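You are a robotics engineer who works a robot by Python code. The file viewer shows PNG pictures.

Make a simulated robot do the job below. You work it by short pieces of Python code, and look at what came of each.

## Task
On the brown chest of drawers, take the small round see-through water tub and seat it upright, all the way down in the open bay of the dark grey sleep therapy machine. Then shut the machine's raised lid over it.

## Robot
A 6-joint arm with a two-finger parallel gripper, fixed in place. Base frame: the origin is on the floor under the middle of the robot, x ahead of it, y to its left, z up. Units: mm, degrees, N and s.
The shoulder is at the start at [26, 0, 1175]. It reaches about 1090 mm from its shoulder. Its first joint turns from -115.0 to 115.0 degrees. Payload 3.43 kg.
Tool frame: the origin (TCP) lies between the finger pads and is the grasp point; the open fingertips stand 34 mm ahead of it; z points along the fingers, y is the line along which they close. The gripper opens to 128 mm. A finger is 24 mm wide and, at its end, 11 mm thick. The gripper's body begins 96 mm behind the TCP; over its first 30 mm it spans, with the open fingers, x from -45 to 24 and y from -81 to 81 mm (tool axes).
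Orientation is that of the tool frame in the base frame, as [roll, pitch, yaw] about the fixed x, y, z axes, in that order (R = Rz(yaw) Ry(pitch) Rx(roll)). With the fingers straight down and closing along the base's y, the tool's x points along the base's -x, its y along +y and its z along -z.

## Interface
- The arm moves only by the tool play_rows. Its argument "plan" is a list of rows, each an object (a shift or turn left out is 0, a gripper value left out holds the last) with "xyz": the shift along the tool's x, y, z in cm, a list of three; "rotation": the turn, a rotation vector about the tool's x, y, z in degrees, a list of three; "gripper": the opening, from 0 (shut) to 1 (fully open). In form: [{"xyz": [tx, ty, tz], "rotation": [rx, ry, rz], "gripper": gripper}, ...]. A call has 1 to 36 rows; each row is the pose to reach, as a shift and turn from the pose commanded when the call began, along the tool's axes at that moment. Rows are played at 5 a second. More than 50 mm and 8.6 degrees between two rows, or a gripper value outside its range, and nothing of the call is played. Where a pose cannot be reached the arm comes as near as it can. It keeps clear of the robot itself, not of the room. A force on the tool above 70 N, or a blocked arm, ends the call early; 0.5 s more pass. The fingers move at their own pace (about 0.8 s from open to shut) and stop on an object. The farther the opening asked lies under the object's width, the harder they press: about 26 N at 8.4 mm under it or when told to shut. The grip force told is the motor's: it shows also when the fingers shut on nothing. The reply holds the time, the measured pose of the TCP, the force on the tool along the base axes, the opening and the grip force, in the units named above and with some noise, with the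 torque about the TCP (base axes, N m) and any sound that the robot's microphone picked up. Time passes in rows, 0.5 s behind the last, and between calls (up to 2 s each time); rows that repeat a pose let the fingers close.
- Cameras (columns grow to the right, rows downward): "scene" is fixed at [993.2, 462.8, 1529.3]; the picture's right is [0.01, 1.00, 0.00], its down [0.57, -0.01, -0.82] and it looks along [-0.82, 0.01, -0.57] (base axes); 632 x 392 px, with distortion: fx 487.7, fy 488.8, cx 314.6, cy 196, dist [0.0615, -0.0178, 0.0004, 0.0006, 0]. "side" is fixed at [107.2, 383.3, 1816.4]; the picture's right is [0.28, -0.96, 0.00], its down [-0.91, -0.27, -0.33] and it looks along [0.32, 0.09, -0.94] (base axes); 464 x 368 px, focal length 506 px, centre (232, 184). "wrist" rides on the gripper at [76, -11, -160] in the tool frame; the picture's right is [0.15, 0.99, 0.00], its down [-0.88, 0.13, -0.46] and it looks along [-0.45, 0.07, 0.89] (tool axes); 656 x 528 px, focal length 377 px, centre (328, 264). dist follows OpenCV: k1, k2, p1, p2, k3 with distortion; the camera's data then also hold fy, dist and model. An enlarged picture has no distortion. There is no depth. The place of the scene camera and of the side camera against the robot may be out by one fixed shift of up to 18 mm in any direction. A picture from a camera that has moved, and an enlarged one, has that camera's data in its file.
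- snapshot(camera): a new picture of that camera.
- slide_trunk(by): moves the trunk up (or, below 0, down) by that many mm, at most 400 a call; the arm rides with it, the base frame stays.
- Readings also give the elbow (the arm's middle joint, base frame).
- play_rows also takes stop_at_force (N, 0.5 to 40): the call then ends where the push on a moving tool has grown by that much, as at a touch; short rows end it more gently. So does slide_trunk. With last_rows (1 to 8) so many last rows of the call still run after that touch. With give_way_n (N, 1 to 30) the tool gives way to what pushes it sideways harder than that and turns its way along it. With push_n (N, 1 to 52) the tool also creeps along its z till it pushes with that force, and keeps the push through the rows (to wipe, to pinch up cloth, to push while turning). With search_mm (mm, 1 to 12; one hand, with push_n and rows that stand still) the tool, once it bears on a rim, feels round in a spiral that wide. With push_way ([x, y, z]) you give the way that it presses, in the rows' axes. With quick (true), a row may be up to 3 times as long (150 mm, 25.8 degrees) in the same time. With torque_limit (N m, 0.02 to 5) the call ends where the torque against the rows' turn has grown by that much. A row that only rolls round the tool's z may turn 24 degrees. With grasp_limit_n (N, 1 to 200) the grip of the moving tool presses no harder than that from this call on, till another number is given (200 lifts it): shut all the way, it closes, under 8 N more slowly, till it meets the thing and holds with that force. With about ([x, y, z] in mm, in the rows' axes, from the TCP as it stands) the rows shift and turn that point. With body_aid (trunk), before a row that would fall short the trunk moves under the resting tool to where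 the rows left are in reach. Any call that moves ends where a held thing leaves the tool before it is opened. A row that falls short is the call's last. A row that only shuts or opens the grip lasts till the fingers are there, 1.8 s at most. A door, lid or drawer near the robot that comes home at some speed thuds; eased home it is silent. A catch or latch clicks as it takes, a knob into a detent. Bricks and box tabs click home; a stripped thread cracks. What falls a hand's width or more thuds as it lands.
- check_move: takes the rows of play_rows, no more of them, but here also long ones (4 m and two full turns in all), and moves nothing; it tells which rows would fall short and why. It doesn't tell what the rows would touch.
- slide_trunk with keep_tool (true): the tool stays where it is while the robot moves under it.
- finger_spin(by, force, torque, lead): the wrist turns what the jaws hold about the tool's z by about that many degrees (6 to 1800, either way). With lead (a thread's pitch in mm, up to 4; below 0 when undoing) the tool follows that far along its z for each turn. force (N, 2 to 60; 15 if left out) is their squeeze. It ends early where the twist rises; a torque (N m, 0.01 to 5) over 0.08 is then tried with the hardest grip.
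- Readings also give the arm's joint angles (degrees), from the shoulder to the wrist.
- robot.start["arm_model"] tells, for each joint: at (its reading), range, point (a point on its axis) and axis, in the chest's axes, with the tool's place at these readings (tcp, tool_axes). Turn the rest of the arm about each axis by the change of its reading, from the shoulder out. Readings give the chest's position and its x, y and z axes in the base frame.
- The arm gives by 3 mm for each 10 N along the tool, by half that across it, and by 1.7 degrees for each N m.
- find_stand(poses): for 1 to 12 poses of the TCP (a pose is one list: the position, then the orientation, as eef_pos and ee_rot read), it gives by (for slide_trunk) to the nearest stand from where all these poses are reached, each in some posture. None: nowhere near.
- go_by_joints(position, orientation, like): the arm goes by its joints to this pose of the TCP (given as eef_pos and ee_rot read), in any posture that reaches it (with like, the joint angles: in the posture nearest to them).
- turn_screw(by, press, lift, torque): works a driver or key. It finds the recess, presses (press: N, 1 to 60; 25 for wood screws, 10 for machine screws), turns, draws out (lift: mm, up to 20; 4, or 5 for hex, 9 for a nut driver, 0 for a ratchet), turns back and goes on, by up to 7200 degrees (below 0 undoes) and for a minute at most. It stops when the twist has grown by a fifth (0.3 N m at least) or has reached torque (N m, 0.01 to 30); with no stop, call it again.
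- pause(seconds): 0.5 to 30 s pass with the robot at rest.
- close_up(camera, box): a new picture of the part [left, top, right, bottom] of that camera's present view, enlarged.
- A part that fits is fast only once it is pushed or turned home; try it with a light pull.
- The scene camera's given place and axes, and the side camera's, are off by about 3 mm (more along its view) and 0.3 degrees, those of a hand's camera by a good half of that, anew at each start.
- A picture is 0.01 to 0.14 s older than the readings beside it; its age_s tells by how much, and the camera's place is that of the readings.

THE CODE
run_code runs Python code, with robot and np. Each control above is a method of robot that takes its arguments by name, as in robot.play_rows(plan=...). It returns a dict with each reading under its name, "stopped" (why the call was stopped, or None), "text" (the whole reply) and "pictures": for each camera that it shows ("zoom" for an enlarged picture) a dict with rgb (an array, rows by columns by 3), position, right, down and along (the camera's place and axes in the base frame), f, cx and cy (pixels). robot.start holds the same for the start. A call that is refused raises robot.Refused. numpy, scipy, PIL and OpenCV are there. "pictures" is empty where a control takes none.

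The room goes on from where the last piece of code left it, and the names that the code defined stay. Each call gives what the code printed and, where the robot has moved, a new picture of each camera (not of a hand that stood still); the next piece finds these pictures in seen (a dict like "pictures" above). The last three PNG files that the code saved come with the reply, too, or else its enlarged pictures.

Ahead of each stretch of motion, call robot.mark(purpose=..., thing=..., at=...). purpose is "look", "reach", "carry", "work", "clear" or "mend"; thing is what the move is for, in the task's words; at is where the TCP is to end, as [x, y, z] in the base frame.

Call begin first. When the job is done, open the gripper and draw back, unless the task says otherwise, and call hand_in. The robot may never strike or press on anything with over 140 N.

Request:
begin()

```text
The code runs in /workdir/runs/start0.
time_s: 0.0
eef_pos: [405.6, 257.4, 1253.4]
ee_rot: [-179.9, -0.1, -180.0]
force: [1.1, -0.4, 0.0]
moment: [-0.01, 0.03, -0.04]
gripper_width: 128.4
gripper_force: 0.1
joint angles: [-34.0, 0.7, 0.0, 107.2, 0.0, 72.0, 34.0]
elbow: [66.3, 27.3, 1594.9]
trunk travel left (down, up): [-690.0, 100.0]
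chest position: [24.9, -1.1, 1174.9]
chest axes: [[1.0, 0.0, 0.0], [0.0, 1.0, -0.0001], [0.0, 0.0001, 1.0]]
at 0 s; pictures: scene, wrist, side
```

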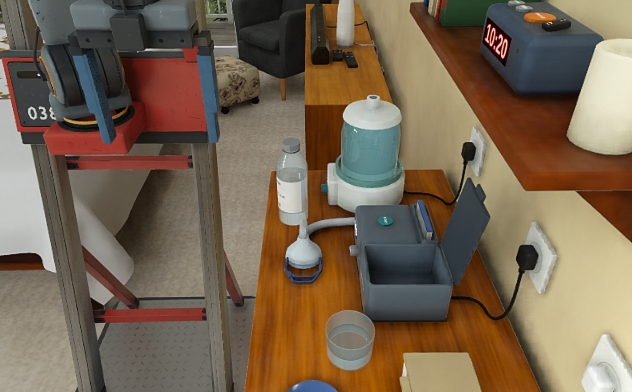

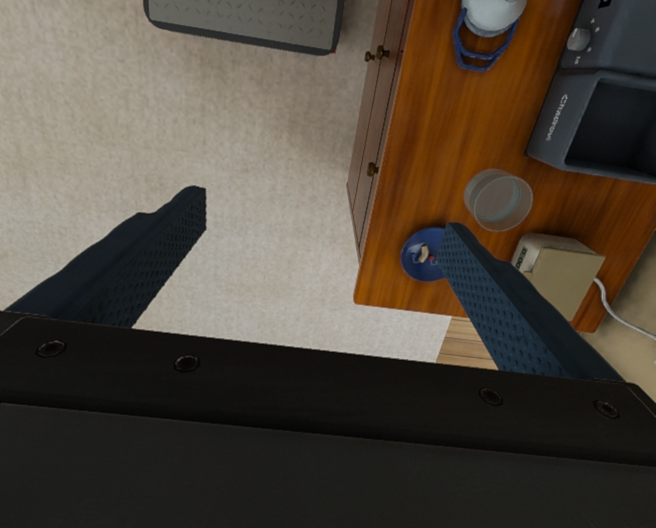

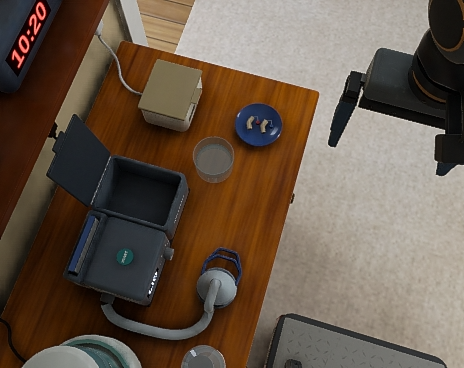

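```python
from PIL import Image
import json
print({k:v for k,v in robot.start.items() if k!='pictures'})
P0=robot.start['pictures']
for k,v in P0.items(): print(k,{a:b for a,b in v.items() if a!='rgb'})
def zoom(cam,box,name):
    r=robot.close_up(camera=cam,box=box); p=r['pictures']['zoom']
    Image.fromarray(np.array(p['rgb']).astype('uint8')).save(name+'.png')
    print(name,p['rgb'].shape,{a:b for a,b in p.items() if a!='rgb'})
    return p
zs=zoom('scene',[310,170,510,392],'zs')
zd=zoom('side',[35,100,255,320],'zd')
zw=zoom('wrist',[440,30,656,250],'zw')
```

```text
{'stopped': None, 'text': 'time_s: 0.0\neef_pos: [405.6, 257.4, 1253.4]\nee_rot: [-179.9, -0.1, -180.0]\nforce: [1.1, -0.4, 0.0]\nmoment: [-0.01, 0.03, -0.04]\ngripper_width: 128.4\ngripper_force: 0.1\njoint angles: [-34.0, 0.7, 0.0, 107.2, 0.0, 72.0, 34.0]\nelbow: [66.3, 27.3, 1594.9]\ntrunk travel left (down, up): [-690.0, 100.0]\nchest position: [24.9, -1.1, 1174.9]\nchest axes: [[1.0, 0.0, 0.0], [0.0, 1.0, -0.0001], [0.0, 0.0001, 1.0]]', 'time_s': 0.0, 'eef_pos': [405.6, 257.4, 1253.4], 'ee_rot': [-179.9, -0.1, -180.0], 'force': [1.1, -0.4, 0.0], 'moment': [-0.01, 0.03, -0.04], 'gripper_width': 128.4, 'gripper_force': 0.1, 'joint angles': [-34.0, 0.7, 0.0, 107.2, 0.0, 72.0, 34.0], 'elbow': [66.3, 27.3, 1594.9], 'trunk travel left (down, up)': [-690.0, 100.0], 'chest position': [24.9, -1.1, 1174.9], 'chest axes': [[1.0, 0.0, 0.0], [0.0, 1.0, -0.0001], [0.0, 0.0001, 1.0]], 'arm_model': {'at': [-34.02, 0.75, 0.0, 107.21, 0.0, 72.04, 34.02], 'range': [[-112.0, 112.0], [-18.0, 155.0], [0.0, 0.0], [2.0, 147.0], [-164.0, 164.0], [-115.0, 115.0], [-172.0, 172.0]], 'point': [[0.0, -0.1, -99.9], [0.0, -0.1, 0.1], [1.4, 0.8, 126.1], [38.6, 25.9, 419.5], [155.1, 104.6, 417.2], [380.2, 256.6, 329.1], [380.2, 256.6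, 259.1]], 'axis': [[0.0, 0.0001, -1.0], [-0.5595, 0.8289, 0.0001], [0.0, 0.0, 0.0], [-0.5595, 0.8289, 0.0001], [0.7885, 0.5322, -0.3083], [-0.5595, 0.8288, 0.0], [0.0, 0.0, -1.0]], 'slides': [False, False, False, False, False, False, False], 'tcp': [380.3, 256.6, 78.1], 'tool_axes': [[-1.0, 0.0, 0.0], [0.0, 1.0, 0.0], [0.0, 0.0, -1.0]]}}
scene {'position': array([ 993.2,  462.8, 1529.3]), 'right': array([0.0122, 0.9999, 0.    ]), 'down': array([ 0.5703, -0.0069, -0.8214]), 'along': array([-0.8213,  0.01  , -0.5704]), 'f': 487.7, 'cx': 314.6, 'cy': 196.0, 'fy': 488.8, 'dist': array([ 0.0615, -0.0178,  0.0004,  0.0006,  0.    ]), 'model': 'radial', 'age_s': 0.102}
wrist {'position': array([ 331.5,  245.9, 1413.4]), 'right': array([-0.1458,  0.9893, -0.0012]), 'down': array([0.8809, 0.1305, 0.4549]), 'along': array([ 0.4502,  0.0652, -0.8905]), 'f': 377.3, 'cx': 328.0, 'cy': 264.0, 'age_s': 0.071}
side {'position': array([ 107.2,  383.3, 1816.4]), 'right': array([ 0.285 , -0.9585,  0.    ]), 'down': array([-0.9051, -0.2691, -0.3291]), 'along': array([ 0.3155,  0.0938, -0.9443]), 'f': 505.5, 'cx': 232.0, 'cy': 184.0, 'age_s': 0.091}
zs (389, 632, 3) {'position': array([ 993.2,  462.8, 1529.3]), 'right': array([0.0122, 0.9999, 0.    ]), 'down': array([ 0.5703, -0.0069, -0.8214]), 'along': array([-0.8213,  0.01  , -0.5704]), 'f': 864.7, 'cx': 148.6, 'cy': 45.9, 'age_s': 0.102}
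zd (368, 464, 3) {'position': array([ 107.2,  383.3, 1816.4]), 'right': array([ 0.285 , -0.9585,  0.    ]), 'down': array([-0.9051, -0.2691, -0.3291]), 'along': array([ 0.3155,  0.0938, -0.9443]), 'f': 845.6, 'cx': 377.5, 'cy': 140.5, 'age_s': 0.091}
zw (528, 656, 3) {'position': array([ 331.5,  245.9, 1413.4]), 'right': array([-0.1458,  0.9893, -0.0012]), 'down': array([0.8809, 0.1305, 0.4549]), 'along': array([ 0.4502,  0.0652, -0.8905]), 'f': 905.5, 'cx': -131.2, 'cy': 561.6, 'age_s': 0.071}
at 0 s; pictures: zs.png, zd.png, zw.png
```

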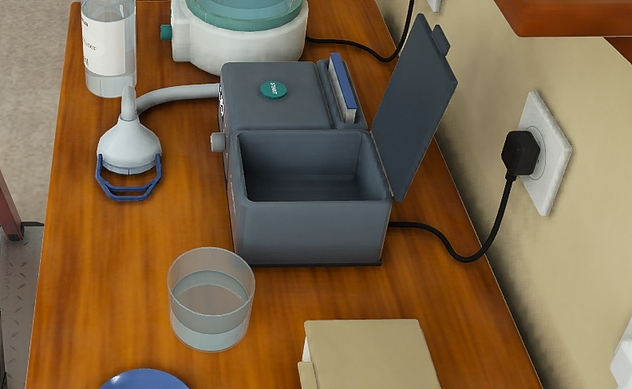

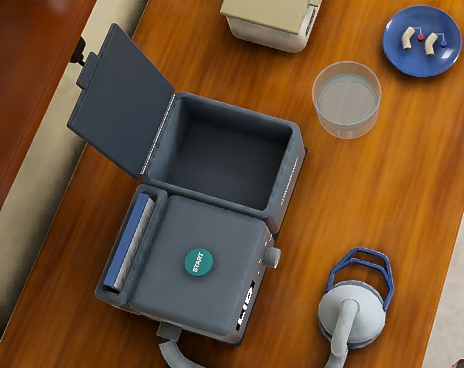

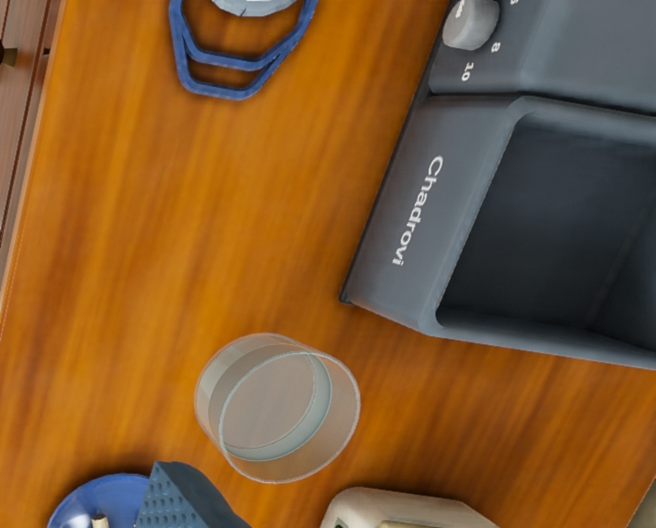

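```python
ts=zoom('scene',[310,305,390,375],'ts')
td=zoom('side',[180,128,250,192],'td')
tw=zoom('wrist',[450,155,550,245],'tw')
```

```text
ts (389, 632, 3) {'position': array([ 993.2,  462.8, 1529.3]), 'right': array([0.0122, 0.9999, 0.    ]), 'down': array([ 0.5703, -0.0069, -0.8214]), 'along': array([-0.8213,  0.01  , -0.5704]), 'f': 2756.7, 'cx': 116.9, 'cy': -611.8, 'age_s': 0.102}
td (368, 464, 3) {'position': array([ 107.2,  383.3, 1816.4]), 'right': array([ 0.285 , -0.9585,  0.    ]), 'down': array([-0.9051, -0.2691, -0.3291]), 'along': array([ 0.3155,  0.0938, -0.9443]), 'f': 2906.8, 'cx': 329.8, 'cy': 322.0, 'age_s': 0.091}
tw (528, 656, 3) {'position': array([ 331.5,  245.9, 1413.4]), 'right': array([-0.1458,  0.9893, -0.0012]), 'down': array([0.8809, 0.1305, 0.4549]), 'along': array([ 0.4502,  0.0652, -0.8905]), 'f': 2213.5, 'cx': -681.1, 'cy': 639.5, 'age_s': 0.071}
at 0 s; pictures: ts.png, td.png, tw.png
```

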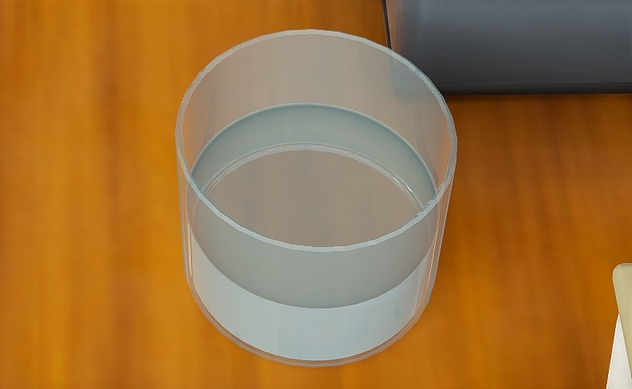

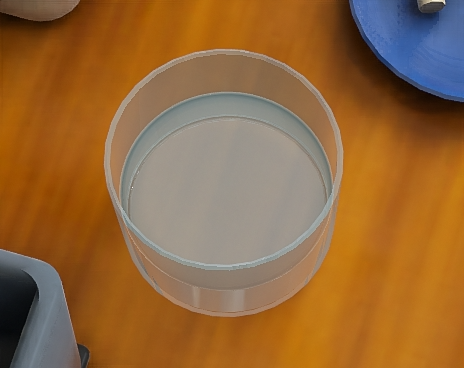

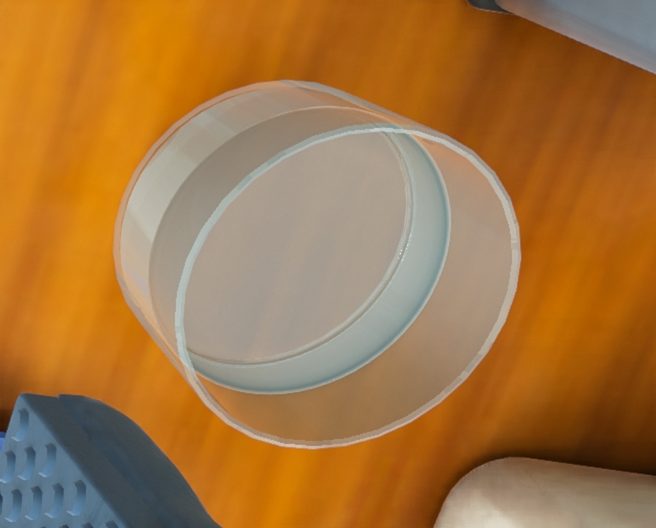

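```python
bs=zoom('scene',[345,230,475,330],'bs')
bd=zoom('side',[85,145,195,245],'bd')
bw=zoom('wrist',[520,60,656,200],'bw')
```

```text
bs (389, 632, 3) {'position': array([ 993.2,  462.8, 1529.3]), 'right': array([0.0122, 0.9999, 0.    ]), 'down': array([ 0.5703, -0.0069, -0.8214]), 'along': array([-0.8213,  0.01  , -0.5704]), 'f': 1911.7, 'cx': -55.3, 'cy': -132.0, 'age_s': 0.102}
bd (368, 464, 3) {'position': array([ 107.2,  383.3, 1816.4]), 'right': array([ 0.285 , -0.9585,  0.    ]), 'down': array([-0.9051, -0.2691, -0.3291]), 'along': array([ 0.3155,  0.0938, -0.9443]), 'f': 1860.4, 'cx': 570.6, 'cy': 143.5, 'age_s': 0.091}
bw (528, 656, 3) {'position': array([ 331.5,  245.9, 1413.4]), 'right': array([-0.1458,  0.9893, -0.0012]), 'down': array([0.8809, 0.1305, 0.4549]), 'along': array([ 0.4502,  0.0652, -0.8905]), 'f': 1423.0, 'cx': -581.0, 'cy': 769.4, 'age_s': 0.071}
at 0 s; pictures: bs.png, bd.png, bw.png
```

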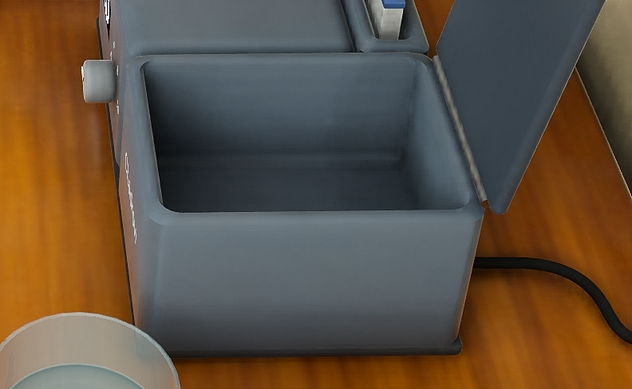

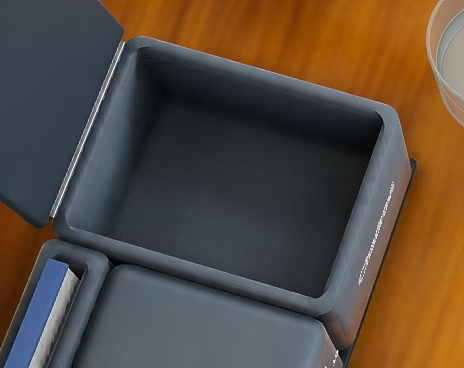

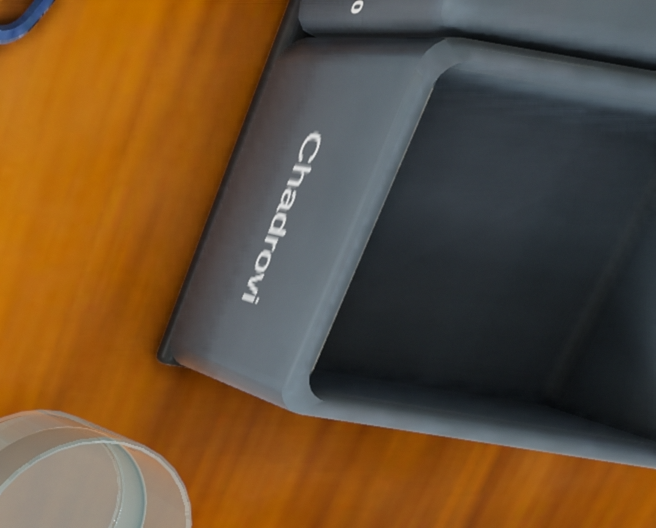

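```python
from scipy.optimize import least_squares
from scipy.spatial.transform import Rotation as Rot
import cv2
def ray(p,uv):
    if 'dist' in p:
        K=np.array([[p['f'],0,p['cx']],[0,p['fy'],p['cy']],[0,0,1]])
        a,b=cv2.undistortPoints(np.array([[uv]],float),K,np.array(p['dist']))[0,0]
    else:
        a,b=(uv[0]-p['cx'])/p['f'],(uv[1]-p['cy'])/p['f']
    d=a*np.array(p['right'])+b*np.array(p['down'])+np.array(p['along'])
    return np.array(p['position'],float),d/np.linalg.norm(d)
def onz(p,uv,z,sh=0):
    o,d=ray(p,uv); o=o+sh; return o+d*(z-o[2])/d[2]
def proj(p,X,sh=0):
    v=np.array(X,float)-np.array(p['position'])-sh
    z=v@np.array(p['along']); a=v@np.array(p['right'])/z; b=v@np.array(p['down'])/z
    if 'dist' in p:
        k1,k2,p1,p2,k3=p['dist']; r2=a*a+b*b; s=1+k1*r2+k2*r2*r2
        a,b=a*s+2*p1*a*b+p2*(r2+2*a*a),b*s+p1*(r2+2*b*b)+2*p2*a*b
    return np.stack([p['cx']+p['f']*a,p['cy']+p.get('fy',p['f'])*b],-1)
def tri(*obs):
    A=np.zeros((3,3));b=np.zeros(3);R=[]
    for ob in obs:
        o,d=ray(ob[0],ob[1]); 
        if len(ob)>2:o=o+ob[2]
        M=np.eye(3)-np.outer(d,d);A+=M;b+=M@o;R.append((o,M))
    X=np.linalg.solve(A,b); return X.round(1),[round(float(np.linalg.norm(M@(X-o))),1) for o,M in R]
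rim={'s':(ts,[(176,135),(183,100),(215,59),(260,37),(308,30),(360,39),(410,62),(445,101),(457,145),(449,186),(420,219),(375,243),(320,252),(265,244),(215,215),(185,177)]),
'd':(td,[(104,160),(113,115),(150,71),(190,53),(222,49),(265,57),(305,79),(333,114),(343,155),(335,200),(305,241),(265,263),(225,270),(180,262),(140,238),(113,202)]),
'w':(tw,[(175,320),(187,255),(225,197),(280,152),(345,127),(400,124),(460,143),(502,185),(521,250),(508,315),(470,375),(410,421),(320,448),(250,436),(200,398)])}
def circ(pts):
    pts=np.array(pts)[:,:2]; A=np.c_[2*pts,np.ones(len(pts))]; s=np.linalg.lstsq(A,(pts**2).sum(1),rcond=None)[0]
    r=np.sqrt(s[2]+s[0]**2+s[1]**2); return np.round([s[0],s[1],r,np.std(np.linalg.norm(pts-s[:2],axis=1))],2)
for z in range(860,960,10):
    print(z,[circ([onz(p,uv,z) for uv in pts]) for p,pts in rim.values()])
# bay inner corners
print('near-left',tri((bs,(162,211)),(bd,(386,116))),tri((bs,(162,211)),(bd,(386,116)),(bw,(303,396))))
print('far-left',tri((bs,(143,61)),(bd,(322,300))),tri((bs,(143,61)),(bd,(322,300)),(bw,(445,62))))
print('near-right',tri((bs,(470,210)),(bd,(139,47))))
print('far-right',tri((bs,(420,60)),(bd,(68,228))))
print('base corner',tri((bd,(417,160)),(bw,(156,362))))
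```

```text
860 [array([4.3173e+02, 5.3046e+02, 4.2890e+01, 3.3000e-01]), array([4.7517e+02, 5.3216e+02, 4.2480e+01, 3.4000e-01]), array([4.7174e+02, 5.3554e+02, 4.3890e+01, 1.3000e-01])]
870 [array([4.4012e+02, 5.2945e+02, 4.2250e+01, 3.2000e-01]), array([4.7132e+02, 5.3060e+02, 4.2040e+01, 3.4000e-01]), array([4.692e+02, 5.303e+02, 4.310e+01, 1.300e-01])]
880 [array([4.4851e+02, 5.2844e+02, 4.1610e+01, 3.2000e-01]), array([4.6747e+02, 5.2904e+02, 4.1600e+01, 3.3000e-01]), array([4.6667e+02, 5.2507e+02, 4.2310e+01, 1.2000e-01])]
890 [array([4.5690e+02, 5.2743e+02, 4.0960e+01, 3.1000e-01]), array([4.6362e+02, 5.2749e+02, 4.1150e+01, 3.3000e-01]), array([4.6414e+02, 5.1984e+02, 4.1520e+01, 1.2000e-01])]
900 [array([4.6528e+02, 5.2642e+02, 4.0320e+01, 3.1000e-01]), array([4.5978e+02, 5.2593e+02, 4.0710e+01, 3.3000e-01]), array([4.616e+02, 5.146e+02, 4.072e+01, 1.200e-01])]
910 [array([4.7367e+02, 5.2541e+02, 3.9680e+01, 3.0000e-01]), array([4.5593e+02, 5.2437e+02, 4.0260e+01, 3.2000e-01]), array([4.5907e+02, 5.0937e+02, 3.9930e+01, 1.2000e-01])]
920 [array([4.8206e+02, 5.2440e+02, 3.9040e+01, 3.0000e-01]), array([4.5208e+02, 5.2282e+02, 3.9820e+01, 3.2000e-01]), array([4.5653e+02, 5.0413e+02, 3.9140e+01, 1.2000e-01])]
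930 [array([4.9045e+02, 5.2339e+02, 3.8400e+01, 2.9000e-01]), array([4.4823e+02, 5.2126e+02, 3.9370e+01, 3.2000e-01]), array([4.540e+02, 4.989e+02, 3.834e+01, 1.100e-01])]
940 [array([4.9884e+02, 5.2237e+02, 3.7760e+01, 2.9000e-01]), array([4.4439e+02, 5.1971e+02, 3.8930e+01, 3.1000e-01]), array([4.5147e+02, 4.9367e+02, 3.7550e+01, 1.1000e-01])]
950 [array([5.0723e+02, 5.2136e+02, 3.7120e+01, 2.8000e-01]), array([4.4054e+02, 5.1815e+02, 3.8490e+01, 3.1000e-01]), array([4.4893e+02, 4.8843e+02, 3.6760e+01, 1.1000e-01])]
near-left (array([391.6, 565.6, 927.6]), [0.2, 0.2]) (array([392.3, 563.8, 924.7]), [3.1, 2.5, 5.1])
far-left (array([291.2, 566.2, 927.7]), [0.7, 0.7]) (array([290.5, 564.5, 923.9]), [3.7, 2.2, 5.1])
near-right (array([391.7, 700.6, 926.4]), [0.4, 0.4])
far-right (array([290.5, 700.2, 926.1]), [0.8, 0.8])
base corner (array([404.7, 562.1, 817.8]), [2.0, 2.0])
at 0 s; pictures: none, as the robot has not moved
```

```python
np.set_printoptions(suppress=True,precision=2,linewidth=150)
fs=zoom('scene',[170,90,250,155],'fs')
fd=zoom('side',[305,95,375,155],'fd')
fs2=zoom('scene',[65,115,145,180],'fs2')
for n,p in (('fs',fs),('fd',fd),('fs2',fs2)):
    for sy in (1,-1):
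        print(n,sy,[proj(p,[405.6+dx,257.4+sy*dy,1219.4]).round(0).tolist() for dx in(-12,12) for dy in (64.2,75.2)])
```

```text
fs (389, 632, 3) {'position': array([ 993.2,  462.8, 1529.3]), 'right': array([0.01, 1.  , 0.  ]), 'down': array([ 0.57, -0.01, -0.82]), 'along': array([-0.82,  0.01, -0.57]), 'f': 2933.7, 'cx': 942.3, 'cy': 634.1, 'age_s': 0.102}
fd (368, 464, 3) {'position': array([ 107.2,  383.3, 1816.4]), 'right': array([ 0.28, -0.96,  0.  ]), 'down': array([-0.91, -0.27, -0.33]), 'along': array([ 0.32,  0.09, -0.94]), 'f': 3100.6, 'cx': -430.4, 'cy': 545.9, 'age_s': 0.091}
fs2 (389, 632, 3) {'position': array([ 993.2,  462.8, 1529.3]), 'right': array([0.01, 1.  , 0.  ]), 'down': array([ 0.57, -0.01, -0.82]), 'along': array([-0.82,  0.01, -0.57]), 'f': 2951.9, 'cx': 1570.5, 'cy': 485.1, 'age_s': 0.102}
fs 1 [[290.0, 254.0], [338.0, 254.0], [271.0, 305.0], [321.0, 305.0]]
fs -1 [[-276.0, 258.0], [-325.0, 258.0], [-312.0, 308.0], [-362.0, 308.0]]
fd 1 [[243.0, 325.0], [191.0, 311.0], [267.0, 225.0], [217.0, 212.0]]
fd -1 [[855.0, 489.0], [909.0, 504.0], [873.0, 385.0], [926.0, 399.0]]
fs2 1 [[914.0, 103.0], [963.0, 103.0], [895.0, 154.0], [946.0, 154.0]]
fs2 -1 [[344.0, 106.0], [295.0, 107.0], [308.0, 157.0], [258.0, 157.0]]
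at 0 s; pictures: fs.png, fd.png, fs2.png
```

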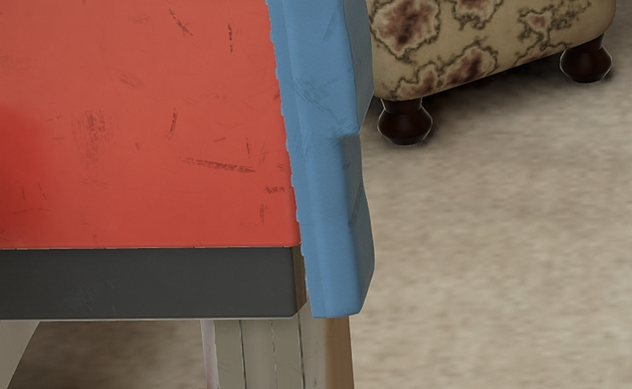

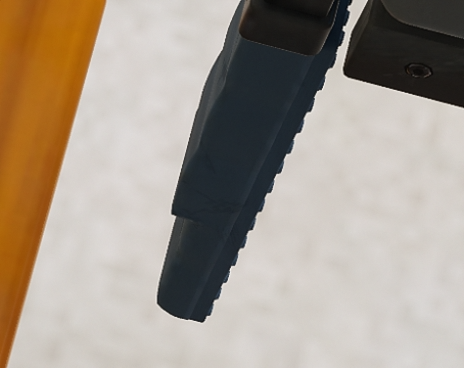

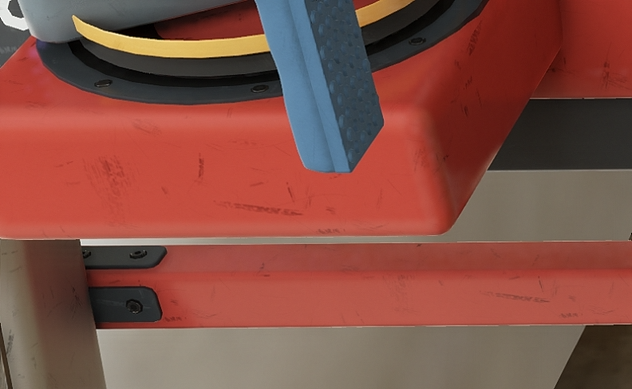

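```python
obs=[(fs,[417.6,321.6,1219.4],(312,318)),(fs,[417.6,332.6,1219.4],(361,317)),(fs2,[417.6,193.2,1219.4],(352,172)),(fs2,[393.6,193.2,1219.4],(385,122)),(fd,[393.6,321.6,1219.4],(206,323)),(fd,[393.6,332.6,1219.4],(156,309))]
s=least_squares(lambda s:np.concatenate([proj(p,X,s)-uv for p,X,uv in obs]),np.zeros(3)); print(s.x,s.fun)
SH=s.x
for z in range(880,915,5):
    print(z,[circ([onz(p,uv,z,SH if k!='w' else 0) for uv in pts]) for k,(p,pts) in rim.items()])
ls=zoom('scene',[410,170,530,300],'ls')
ld=zoom('side',[35,105,135,215],'ld')
sh_=zoom('scene',[400,0,632,240],'sh')
```

```text
[ 0.17 -7.94  3.65] [-2.42  0.85 -1.71  1.56 -3.26 -0.71 -1.54 -1.87 -3.85 -0.09 -4.88  0.22]
880 [array([445.61, 520.87,  41.84,   0.32]), array([469.05, 521.67,  41.76,   0.34]), array([466.67, 525.07,  42.31,   0.12])]
885 [array([449.81, 520.37,  41.52,   0.32]), array([467.12, 520.9 ,  41.54,   0.33]), array([465.4 , 522.45,  41.91,   0.12])]
890 [array([454.  , 519.86,  41.2 ,   0.31]), array([465.2 , 520.12,  41.31,   0.33]), array([464.14, 519.84,  41.52,   0.12])]
895 [array([458.2 , 519.35,  40.88,   0.31]), array([463.28, 519.34,  41.09,   0.33]), array([462.87, 517.22,  41.12,   0.12])]
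900 [array([462.39, 518.85,  40.56,   0.31]), array([461.35, 518.56,  40.87,   0.33]), array([461.6 , 514.6 ,  40.72,   0.12])]
905 [array([466.59, 518.34,  40.24,   0.31]), array([459.43, 517.78,  40.65,   0.33]), array([460.33, 511.99,  40.33,   0.12])]
910 [array([470.78, 517.84,  39.92,   0.31]), array([457.5 , 517.01,  40.43,   0.32]), array([459.07, 509.37,  39.93,   0.12])]
ls (389, 632, 3) {'position': array([ 993.2,  462.8, 1529.3]), 'right': array([0.01, 1.  , 0.  ]), 'down': array([ 0.57, -0.01, -0.82]), 'along': array([-0.82,  0.01, -0.57]), 'f': 1471.4, 'cx': -148.3, 'cy': 78.0, 'age_s': 0.102}
ld (368, 464, 3) {'position': array([ 107.2,  383.3, 1816.4]), 'right': array([ 0.28, -0.96,  0.  ]), 'down': array([-0.91, -0.27, -0.33]), 'along': array([ 0.32,  0.09, -0.94]), 'f': 1691.2, 'cx': 723.8, 'cy': 264.3, 'age_s': 0.091}
sh (389, 632, 3) {'position': array([ 993.2,  462.8, 1529.3]), 'right': array([0.01, 1.  , 0.  ]), 'down': array([ 0.57, -0.01, -0.82]), 'along': array([-0.82,  0.01, -0.57]), 'f': 800.4, 'cx': 112.5, 'cy': 317.4, 'age_s': 0.102}
at 0 s; pictures: ls.png, ld.png, sh.png
```

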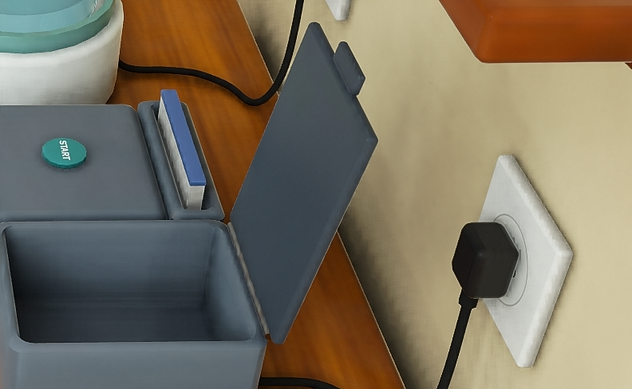

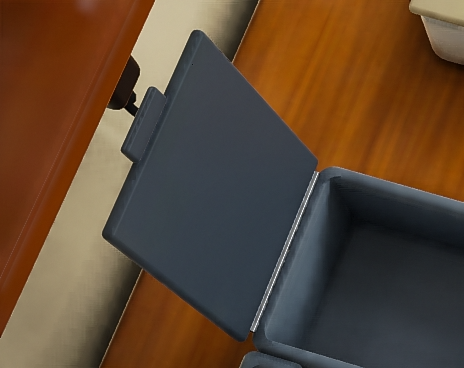

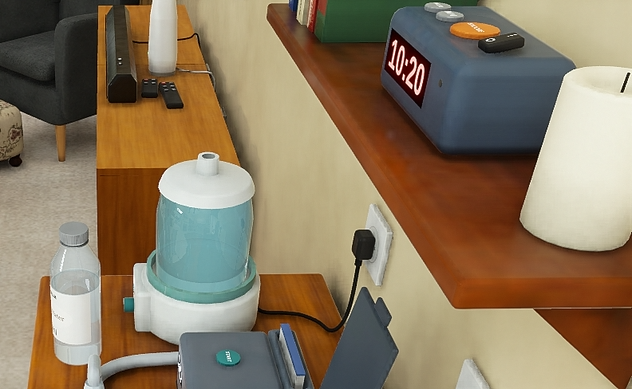

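```python
SH=np.array([0.5,-8.5,1.5])
def T(a,b,c,d): return tri((a,b,SH),(c,d,SH))
print('lid top near',T(ls,(376,140),ld,(197,30)))
print('lid top far',T(ls,(313,22),ld,(103,236)))
print('tab near',T(ls,(364,78),ld,(151,87)))
print('tab far',T(ls,(344,41),ld,(121,151)))
print('hinge near',T(ls,(267,335),ld,(316,172)))
print('hinge far',T(ls,(229,223),ld,(253,331)))
for n,a,b in [('nl',(162,211),(386,116)),('fl',(143,61),(322,300)),('nr',(470,210),(139,47)),('fr',(420,60),(68,228))]: print(n,T(bs,a,bd,b))
# shelf edge as line along x
def yz(p,uv):
    o,d=ray(p,uv); return (o+SH)[1:],d[1:]
def isect(a,b):
    t=np.linalg.solve(np.c_[a[1],-b[1]],b[0]-a[0]); return a[0]+t[0]*a[1]
for u in [(456,281),(268,5)]:
    for v in [(155,0),(0,360)]:
        r=isect(yz(sh_,u),yz(ld,v)); print('shelf',r,onz(sh_,u,r[1],SH))
# tub base circle
bot={'s':(ts,[(192,297),(215,330),(260,357),(315,367),(365,358),(410,330),(432,295)]),'d':(td,[(135,268),(165,298),(225,316),(275,305),(315,273)]),'w':(tw,[(114,250),(125,195),(170,128),(230,91),(285,80)])}
for z in range(810,845,5):
    print(z,[ (np.linalg.norm(np.array([onz(p,uv,z,SH if k!='w' else 0) for uv in pts])[:,:2]-[462,517.8],axis=1)).round(0) for k,(p,pts) in bot.items()])
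# bay floor
for z in range(820,860,5):
    print(z,onz(bs,(400,160),z,SH),onz(bd,(165,96),z,SH),onz(bw,(550,400),z))
print(robot.start['arm_model'])
```

```text
lid top near (array([ 398.2,  729.2, 1076.4]), [0.0, 0.0])
lid top far (array([ 285.9,  728.6, 1076.7]), [1.4, 1.4])
tab near (array([ 359.4,  732.7, 1088.1]), [0.4, 0.4])
tab far (array([ 324.6,  732.4, 1088.8]), [0.8, 0.8])
hinge near (array([390.9, 699.1, 931.9]), [0.5, 0.5])
hinge far (array([293.2, 698.6, 932. ]), [0.1, 0.1])
nl (array([392.1, 557.1, 929.1]), [0.2, 0.2])
fl (array([291.7, 557.7, 929.2]), [0.7, 0.7])
nr (array([392.2, 692.1, 927.9]), [0.4, 0.4])
fr (array([291. , 691.7, 927.6]), [0.8, 0.8])
shelf [ 634.03 1312.78] [ 649.31  634.03 1312.78]
shelf [ 626.68 1321.7 ] [ 663.41  626.68 1321.7 ]
shelf [ 632.58 1315.6 ] [  96.45  632.58 1315.6 ]
shelf [ 625.33 1324.36] [ 132.97  625.33 1324.36]
810 [array([35., 27., 18., 15., 22., 33., 42.]), array([37., 31., 27., 28., 32.]), array([32., 27., 25., 28., 33.])]
815 [array([34., 28., 20., 19., 24., 33., 41.]), array([37., 32., 29., 29., 33.]), array([33., 29., 27., 30., 33.])]
820 [array([34., 29., 23., 22., 26., 33., 40.]), array([37., 33., 30., 31., 34.]), array([34., 31., 30., 31., 34.])]
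825 [array([34., 30., 27., 26., 28., 34., 39.]), array([37., 34., 32., 32., 34.]), array([35., 33., 32., 33., 35.])]
830 [array([35., 32., 30., 29., 31., 35., 38.]), array([38., 36., 34., 34., 35.]), array([36., 35., 34., 35., 36.])]
835 [array([36., 34., 33., 33., 34., 36., 38.]), array([38., 37., 36., 35., 36.]), array([38., 37., 37., 36., 37.])]
840 [array([37., 37., 36., 37., 37., 38., 39.]), array([39., 38., 37., 37., 37.]), array([39., 39., 39., 38., 38.])]
820 [246.72 706.69 820.  ] [402.49 704.95 820.  ] [393.6  726.49 820.  ]
825 [251.97 704.92 825.  ] [401.01 703.3  825.  ] [393.07 722.44 825.  ]
830 [257.23 703.14 830.  ] [399.54 701.65 830.  ] [392.55 718.39 830.  ]
835 [262.48 701.36 835.  ] [398.06 699.99 835.  ] [392.03 714.34 835.  ]
840 [267.74 699.59 840.  ] [396.58 698.34 840.  ] [391.5  710.29 840.  ]
845 [272.99 697.81 845.  ] [395.11 696.68 845.  ] [390.98 706.24 845.  ]
850 [278.25 696.04 850.  ] [393.63 695.03 850.  ] [390.46 702.19 850.  ]
855 [283.5  694.26 855.  ] [392.15 693.37 855.  ] [389.93 698.14 855.  ]
{'at': [-34.02, 0.75, 0.0, 107.21, 0.0, 72.04, 34.02], 'range': [[-112.0, 112.0], [-18.0, 155.0], [0.0, 0.0], [2.0, 147.0], [-164.0, 164.0], [-115.0, 115.0], [-172.0, 172.0]], 'point': [[0.0, -0.1, -99.9], [0.0, -0.1, 0.1], [1.4, 0.8, 126.1], [38.6, 25.9, 419.5], [155.1, 104.6, 417.2], [380.2, 256.6, 329.1], [380.2, 256.6, 259.1]], 'axis': [[0.0, 0.0001, -1.0], [-0.5595, 0.8289, 0.0001], [0.0, 0.0, 0.0], [-0.5595, 0.8289, 0.0001], [0.7885, 0.5322, -0.3083], [-0.5595, 0.8288, 0.0], [0.0, 0.0, -1.0]], 'slides': [False, False, False, False, False, False, False], 'tcp': [380.3, 256.6, 78.1], 'tool_axes': [[-1.0, 0.0, 0.0], [0.0, 1.0, 0.0], [0.0, 0.0, -1.0]]}
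at 0 s; pictures: none, as the robot has not moved
```

```python
g1=zoom('side',[320,0,464,185],'g1')
g2=zoom('scene',[0,0,250,180],'g2')
g3=zoom('scene',[500,150,632,250],'g3')
```

```text
g1 (368, 464, 3) {'position': array([ 107.2,  383.3, 1816.4]), 'right': array([ 0.28, -0.96,  0.  ]), 'down': array([-0.91, -0.27, -0.33]), 'along': array([ 0.32,  0.09, -0.94]), 'f': 1005.6, 'cx': 2.5, 'cy': 366.0, 'age_s': 0.091}
g2 (389, 632, 3) {'position': array([ 993.2,  462.8, 1529.3]), 'right': array([0.01, 1.  , 0.  ]), 'down': array([ 0.57, -0.01, -0.82]), 'along': array([-0.82,  0.01, -0.57]), 'f': 1067.1, 'cx': 692.4, 'cy': 423.8, 'age_s': 0.102}
g3 (389, 632, 3) {'position': array([ 993.2,  462.8, 1529.3]), 'right': array([0.01, 1.  , 0.  ]), 'down': array([ 0.57, -0.01, -0.82]), 'along': array([-0.82,  0.01, -0.57]), 'f': 1922.6, 'cx': -615.7, 'cy': 179.2, 'age_s': 0.102}
at 0 s; pictures: g1.png, g2.png, g3.png
```

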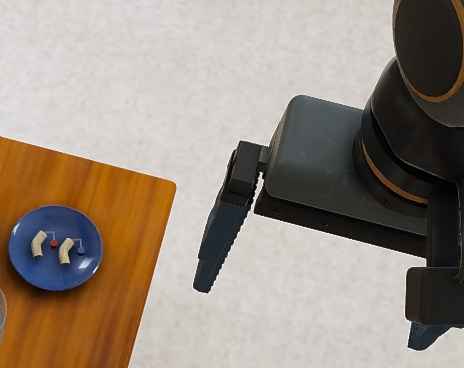

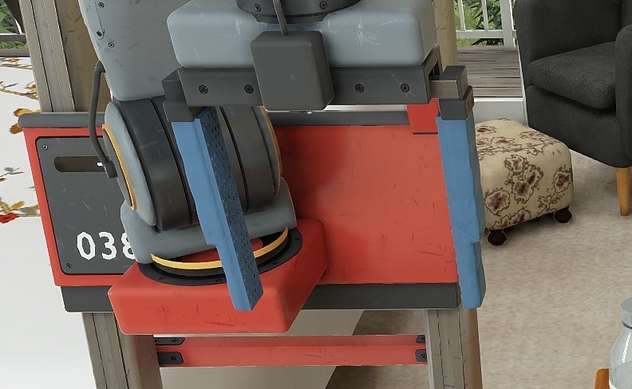

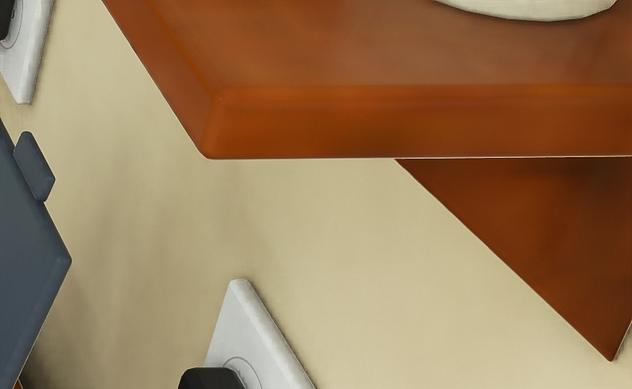

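```python
for u in [(205,158),(104,2)]:
    for v in [(155,0),(0,360)]:
        r=isect(yz(g3,u),yz(ld,v)); print('shelf lower edge',r,onz(g3,u,r[1],SH),onz(ld,v,r[1],SH))
def onx(p,uv,x,sh=0):
    o,d=ray(p,uv); o=o+sh; return o+d*(x-o[0])/d[0]
def ony(p,uv,y,sh=0):
    o,d=ray(p,uv); o=o+sh; return o+d*(y-o[1])/d[1]
print('bracket',onz(g3,(398,160),1300,SH))
print('body',[onx(g2,u,425,SH) for u in [(186,106),(430,104),(167,15),(425,10),(265,110),(325,110)]])
print('finger',[onx(g2,u,417.6,SH) for u in [(438,120),(468,120),(456,240),(477,240),(463,308),(480,308)]])
S0=P0['scene'];D0=P0['side'];W0=P0['wrist']
print('box',T(S0,(403,353),D0,(189,119)),T(S0,(468,353),D0,(138,108)))
print('start btn',T(zs,(273,89),zd,(198,262)))
print('humid top',onx(S0,(373,97),60,SH),'bottle',T(S0,(291,143),D0,(200,380)))
# arm model
AM=robot.start['arm_model']
def fk(q,chest=np.array([24.9,-1.1,1174.9])):
    R=np.eye(3);t=np.zeros(3);pts=[]
    for i in range(7):
        p=np.array(AM['point'][i]);a=np.array(AM['axis'][i])
        pts.append(R@p+t+chest)
        Ri=Rot.from_rotvec(a*np.radians(q[i]-AM['at'][i])).as_matrix()
        t=t+R@(p-Ri@p);R=R@Ri
    return R@np.array(AM['tcp'])+t+chest,R@np.array(AM['tool_axes']).T,pts
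def ik(p,R,q0,chest=np.array([24.9,-1.1,1174.9])):
    def f(x):
        q=np.insert(x,2,0);a,b,_=fk(q,chest)
        return np.r_[a-p,300*Rot.from_matrix(b.T@R).as_rotvec()]
    s=least_squares(f,np.delete(q0,2)); return np.insert(s.x,2,0),np.abs(s.fun).max()
Rdown=np.diag([-1.,1,-1])
def Rm(ax,d): return Rot.from_euler(ax,d,degrees=True).as_matrix()
q0=np.array(AM['at'])
for t in (30,35,40):
  for yaw in (0,-10):
    R=Rm('z',yaw)@Rm('y',t)@Rdown
    for p in ([462,518,892],[462,518,1000],[342,623,1000],[342,623,905]):
        q,e=ik(np.array(p),R,q0); pts=fk(q)[2]
        print(t,yaw,p,q.round(0),round(e,1),'elbow',pts[3].round(0),'wrist',pts[5].round(0))
im=np.array(bd['rgb']).astype(float); Image.fromarray(np.clip(im*3.5,0,255).astype('uint8')).resize((928,736)).save('bde.png')
```

```text
shelf lower edge [ 653.47 1274.9 ] [ 618.8   653.47 1274.9 ] [ 327.3   653.47 1274.9 ]
shelf lower edge [ 644.74 1286.12] [ 635.24  644.74 1286.12] [ 186.29  644.74 1286.12]
shelf lower edge [ 653.57 1274.72] [ 543.7   653.57 1274.72] [ 327.37  653.57 1274.72]
shelf lower edge [ 644.82 1285.95] [ 563.44  644.82 1285.95] [ 186.32  644.82 1285.95]
bracket [ 656.83  674.87 1300.  ]
body [array([ 425.  ,  190.49, 1344.96]), array([ 425.  ,  320.69, 1345.52]), array([ 425.  ,  193.45, 1391.74]), array([ 425.  ,  324.9 , 1393.79]), array([ 425.  ,  232.03, 1342.63]), array([ 425.  ,  264.07, 1342.5 ])]
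finger [array([ 417.6 ,  322.09, 1334.27]), array([ 417.6 ,  338.46, 1334.21]), array([ 417.6 ,  322.91, 1262.86]), array([ 417.6 ,  335.18, 1262.79]), array([ 417.6 ,  321.49, 1217.8 ]), array([ 417.6 ,  331.83, 1217.73])]
box (array([518.5, 590.2, 909.7]), [3.9, 3.9]) (array([514.4, 693.9, 905. ]), [0.2, 0.2])
start btn (array([219.3, 605.1, 932.5]), [0.6, 0.6])
humid top [  60.    584.82 1126.79] bottle (array([  68.1,  413.4, 1026.4]), [1.5, 1.5])
30 0 [462, 518, 892] [-43.  65.   0.  60.  20.  79.  35.] 0.0 elbow [ 317.  268. 1316.] wrist [ 587.  518. 1109.]
30 0 [462, 518, 1000] [-43.  57.   0.  61.  20.  86.  37.] 0.0 elbow [ 299.  252. 1372.] wrist [ 587.  518. 1217.]
30 0 [342, 623, 1000] [-55.  56.   0.  61.  24.  82.  47.] 0.0 elbow [ 241.  303. 1373.] wrist [ 467.  623. 1217.]
30 0 [342, 623, 905] [-55.  64.   0.  61.  25.  76.  44.] 0.0 elbow [ 253.  321. 1324.] wrist [ 467.  623. 1122.]
30 -10 [462, 518, 892] [-42.  62.   0.  65.  24.  74.  40.] 0.0 elbow [ 318.  259. 1333.] wrist [ 586.  496. 1109.]
30 -10 [462, 518, 1000] [-42.  54.   0.  66.  23.  81.  44.] 0.0 elbow [ 297.  240. 1389.] wrist [ 586.  496. 1217.]
30 -10 [342, 623, 1000] [-54.  54.   0.  66.  28.  76.  53.] 0.0 elbow [ 239.  291. 1392.] wrist [ 466.  601. 1217.]
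30 -10 [342, 623, 905] [-54.  61.   0.  66.  29.  70.  50.] 0.0 elbow [ 253.  311. 1343.] wrist [ 466.  601. 1122.]
35 0 [462, 518, 892] [-42.  68.   0.  55.  23.  85.  34.] 0.0 elbow [ 327.  269. 1293.] wrist [ 606.  518. 1098.]
35 0 [462, 518, 1000] [-42.  60.   0.  56.  22.  92.  37.] 0.0 elbow [ 311.  254. 1352.] wrist [ 606.  518. 1206.]
35 0 [342, 623, 1000] [-54.  59.   0.  57.  28.  87.  46.] 0.0 elbow [ 252.  306. 1355.] wrist [ 486.  623. 1206.]
35 0 [342, 623, 905] [-54.  66.   0.  57.  28.  81.  43.] 0.0 elbow [ 263.  322. 1305.] wrist [ 486.  623. 1111.]
35 -10 [462, 518, 892] [-40.  65.   0.  61.  27.  79.  39.] 0.0 elbow [ 328.  258. 1314.] wrist [ 604.  493. 1098.]
35 -10 [462, 518, 1000] [-40.  57.   0.  62.  26.  86.  43.] 0.0 elbow [ 309.  241. 1372.] wrist [ 604.  493. 1206.]
35 -10 [342, 623, 1000] [-53.  56.   0.  64.  31.  80.  52.] 0.0 elbow [ 250.  292. 1378.] wrist [ 484.  598. 1206.]
35 -10 [342, 623, 905] [-53.  63.   0.  64.  32.  74.  48.] 0.0 elbow [ 264.  311. 1328.] wrist [ 484.  598. 1111.]
40 0 [462, 518, 892] [-41.  72.   0.  49.  25.  91.  34.] 0.0 elbow [ 336.  269. 1267.] wrist [ 623.  518. 1084.]
40 0 [462, 518, 1000] [-41.  63.   0.  51.  25.  97.  37.] 0.0 elbow [ 322.  256. 1329.] wrist [ 623.  518. 1192.]
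40 0 [342, 623, 1000] [-53.  62.   0.  54.  31.  91.  46.] 0.0 elbow [ 262.  308. 1337.] wrist [ 503.  623. 1192.]
40 0 [342, 623, 905] [-53.  69.   0.  52.  31.  86.  43.] 0.0 elbow [ 273.  322. 1284.] wrist [ 503.  623. 1097.]
40 -10 [462, 518, 892] [-39.  68.   0.  57.  29.  84.  39.] 0.0 elbow [ 338.  256. 1293.] wrist [ 621.  490. 1084.]
40 -10 [462, 518, 1000] [-39.  59.   0.  59.  29.  90.  42.] 0.0 elbow [ 320.  242. 1354.] wrist [ 621.  490. 1192.]
40 -10 [342, 623, 1000] [-51.  58.   0.  62.  35.  84.  50.] 0.0 elbow [ 260.  294. 1364.] wrist [ 501.  595. 1192.]
40 -10 [342, 623, 905] [-51.  66.   0.  61.  35.  78.  46.] 0.0 elbow [ 274.  311. 1312.] wrist [ 501.  595. 1097.]
at 0 s; pictures: bde.png
```

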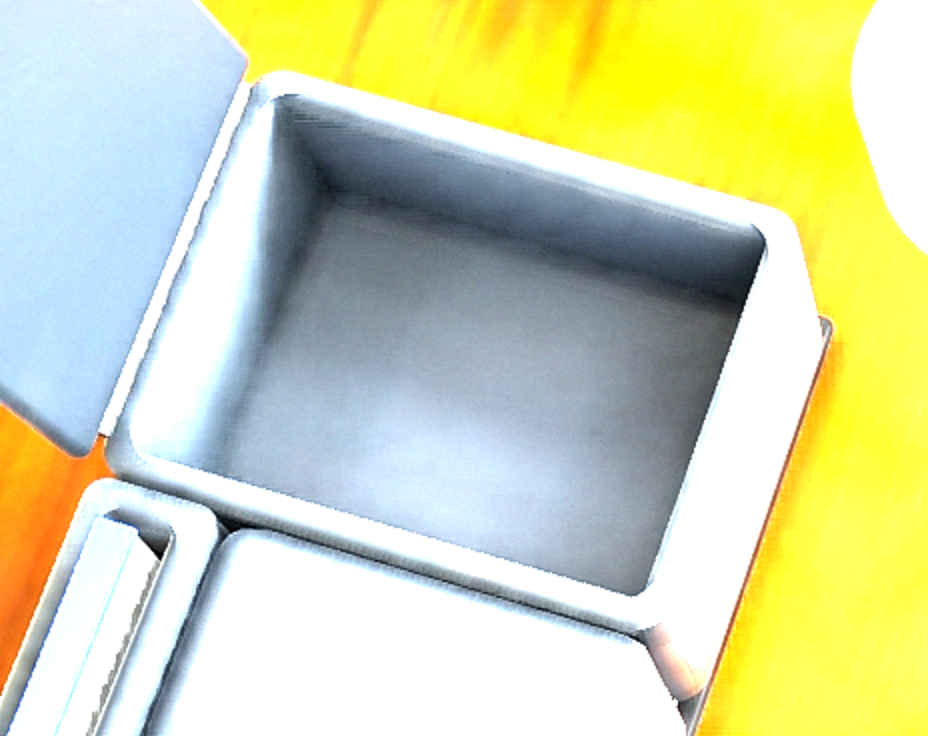

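```python
def Rof(r): return Rot.from_euler('xyz',r['ee_rot'],degrees=True).as_matrix()
cur=dict(p=np.array([405.5,257.0,1253.3]),R=Rdown.copy())
def rows(poses):
    out=[]
    for p,R,g in poses:
        d={'xyz':(cur['R'].T@(np.array(p)-cur['p'])/10).tolist(),'rotation':Rot.from_matrix(cur['R'].T@R).as_rotvec(degrees=True).tolist()}
        if g is not None:d['gripper']=float(g)
        out.append(d)
    return out
def play(poses,**kw):
    r=robot.play_rows(plan=rows(poses),**kw)
    if r['stopped']: cur.update(p=np.array(r['eef_pos']),R=Rof(r))
    else: cur.update(p=np.array(poses[-1][0],float),R=poses[-1][1])
    print(r['text']); print('stopped',r['stopped'],'aim',np.array(poses[-1][0]))
    return r
def slerp(A,B,s): return A@Rot.from_rotvec(Rot.from_matrix(A.T@B).as_rotvec()*s).as_matrix()
def bez(C,n=400):
    from math import comb
    C=np.array(C,float);k=len(C)-1;u=np.linspace(0,1,n)[:,None]
    return sum(comb(k,i)*u**i*(1-u)**(k-i)*C[i] for i in range(k+1))
def along(P,s):
    L=np.r_[0,np.cumsum(np.linalg.norm(np.diff(P,axis=0),axis=1))]
    return np.array([np.interp(s*L[-1],L,P[:,i]) for i in range(3)])
def ease(n): return [(1-np.cos(np.pi*(i+1)/n))/2 for i in range(n)]
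RG=Rm('y',40)@Rdown
G=np.array([462,517.5,887.])
PRE=G+np.array([35,0,70.])
path=bez([cur['p'],PRE+[30,-10,120],PRE])
ps=[(along(path,s),slerp(Rdown,RG,s),1-0.19*s) for s in ease(17)]
print(robot.check_move(plan=rows(ps))['text'])
robot.mark(purpose='reach',thing='water tub',at=G.tolist())
r=play(ps)
```

```text
every row is in reach
time_s: 3.9
eef_pos: [496.2, 517.9, 956.0]
ee_rot: [-179.6, -39.8, -180.0]
force: [-0.5, -1.2, 0.3]
moment: [-0.01, -0.03, 0.05]
gripper_width: 105.2
gripper_force: 0.1
joint angles: [-39.4, 71.9, 0.0, 39.9, 24.2, 100.3, 36.8]
elbow: [343.3, 265.1, 1263.8]
joints allow a turn about the tool's z of: [130.0, -200.0]
trunk travel left (down, up): [-690.0, 100.0]
chest position: [24.8, -1.1, 1174.9]
chest axes: [[1.0, 0.0, 0.0001], [0.0, 1.0, -0.0001], [-0.0001, 0.0001, 1.0]]
stopped None aim [497.  517.5 957. ]
at 4 s; pictures: scene, wrist, side
```

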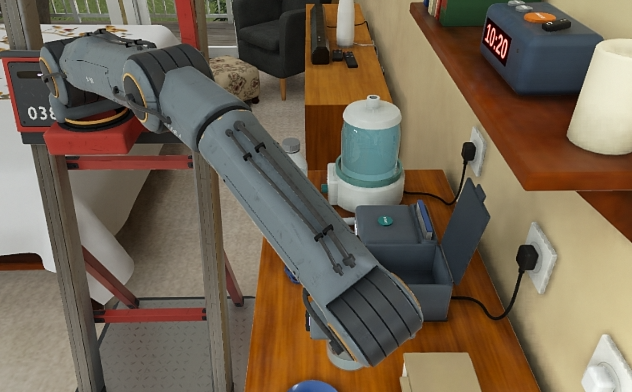

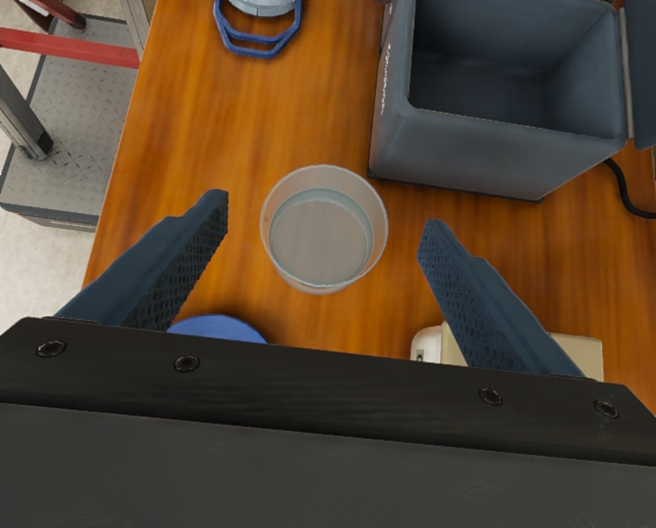

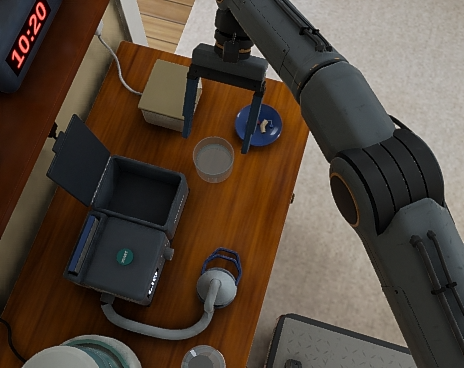

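```python
W1=seen['wrist'];S1=seen['scene'];D1=seen['side']
t1=zoom('wrist',[200,140,460,320],'t1')
b1=zoom('wrist',[360,0,656,215],'b1')
f1=zoom('side',[170,95,270,185],'f1')
pt=np.array(r['eef_pos']);Rt=Rof(r)
for sy in(1,-1):
    X=pt+Rt@[12,sy*52.6,34]; print(X,proj(t1,X),proj(f1,X,SH))
```

```text
t1 (528, 656, 3) {'position': array([ 540.2,  507.2, 1128.3]), 'right': array([-0.12,  0.99,  0.09]), 'down': array([ 0.97,  0.13, -0.21]), 'along': array([-0.22,  0.06, -0.97]), 'f': 952.0, 'cx': 323.0, 'cy': 349.8, 'age_s': 0.095}
b1 (528, 656, 3) {'position': array([ 540.2,  507.2, 1128.3]), 'right': array([-0.12,  0.99,  0.09]), 'down': array([ 0.97,  0.13, -0.21]), 'along': array([-0.22,  0.06, -0.97]), 'f': 836.2, 'cx': -70.9, 'cy': 585.1, 'age_s': 0.095}
f1 (368, 464, 3) {'position': array([ 107.2,  383.3, 1816.4]), 'right': array([ 0.28, -0.96,  0.  ]), 'down': array([-0.91, -0.27, -0.33]), 'along': array([ 0.32,  0.09, -0.94]), 'f': 2067.1, 'cx': 281.1, 'cy': 363.9, 'age_s': 0.082}
[464.98 570.26 937.28] [570.7  242.07] [ 97.45 178.88]
[465.45 465.06 937.84] [ 82.75 173.21] [314.62 237.  ]
at 4 s; pictures: t1.png, b1.png, f1.png
```

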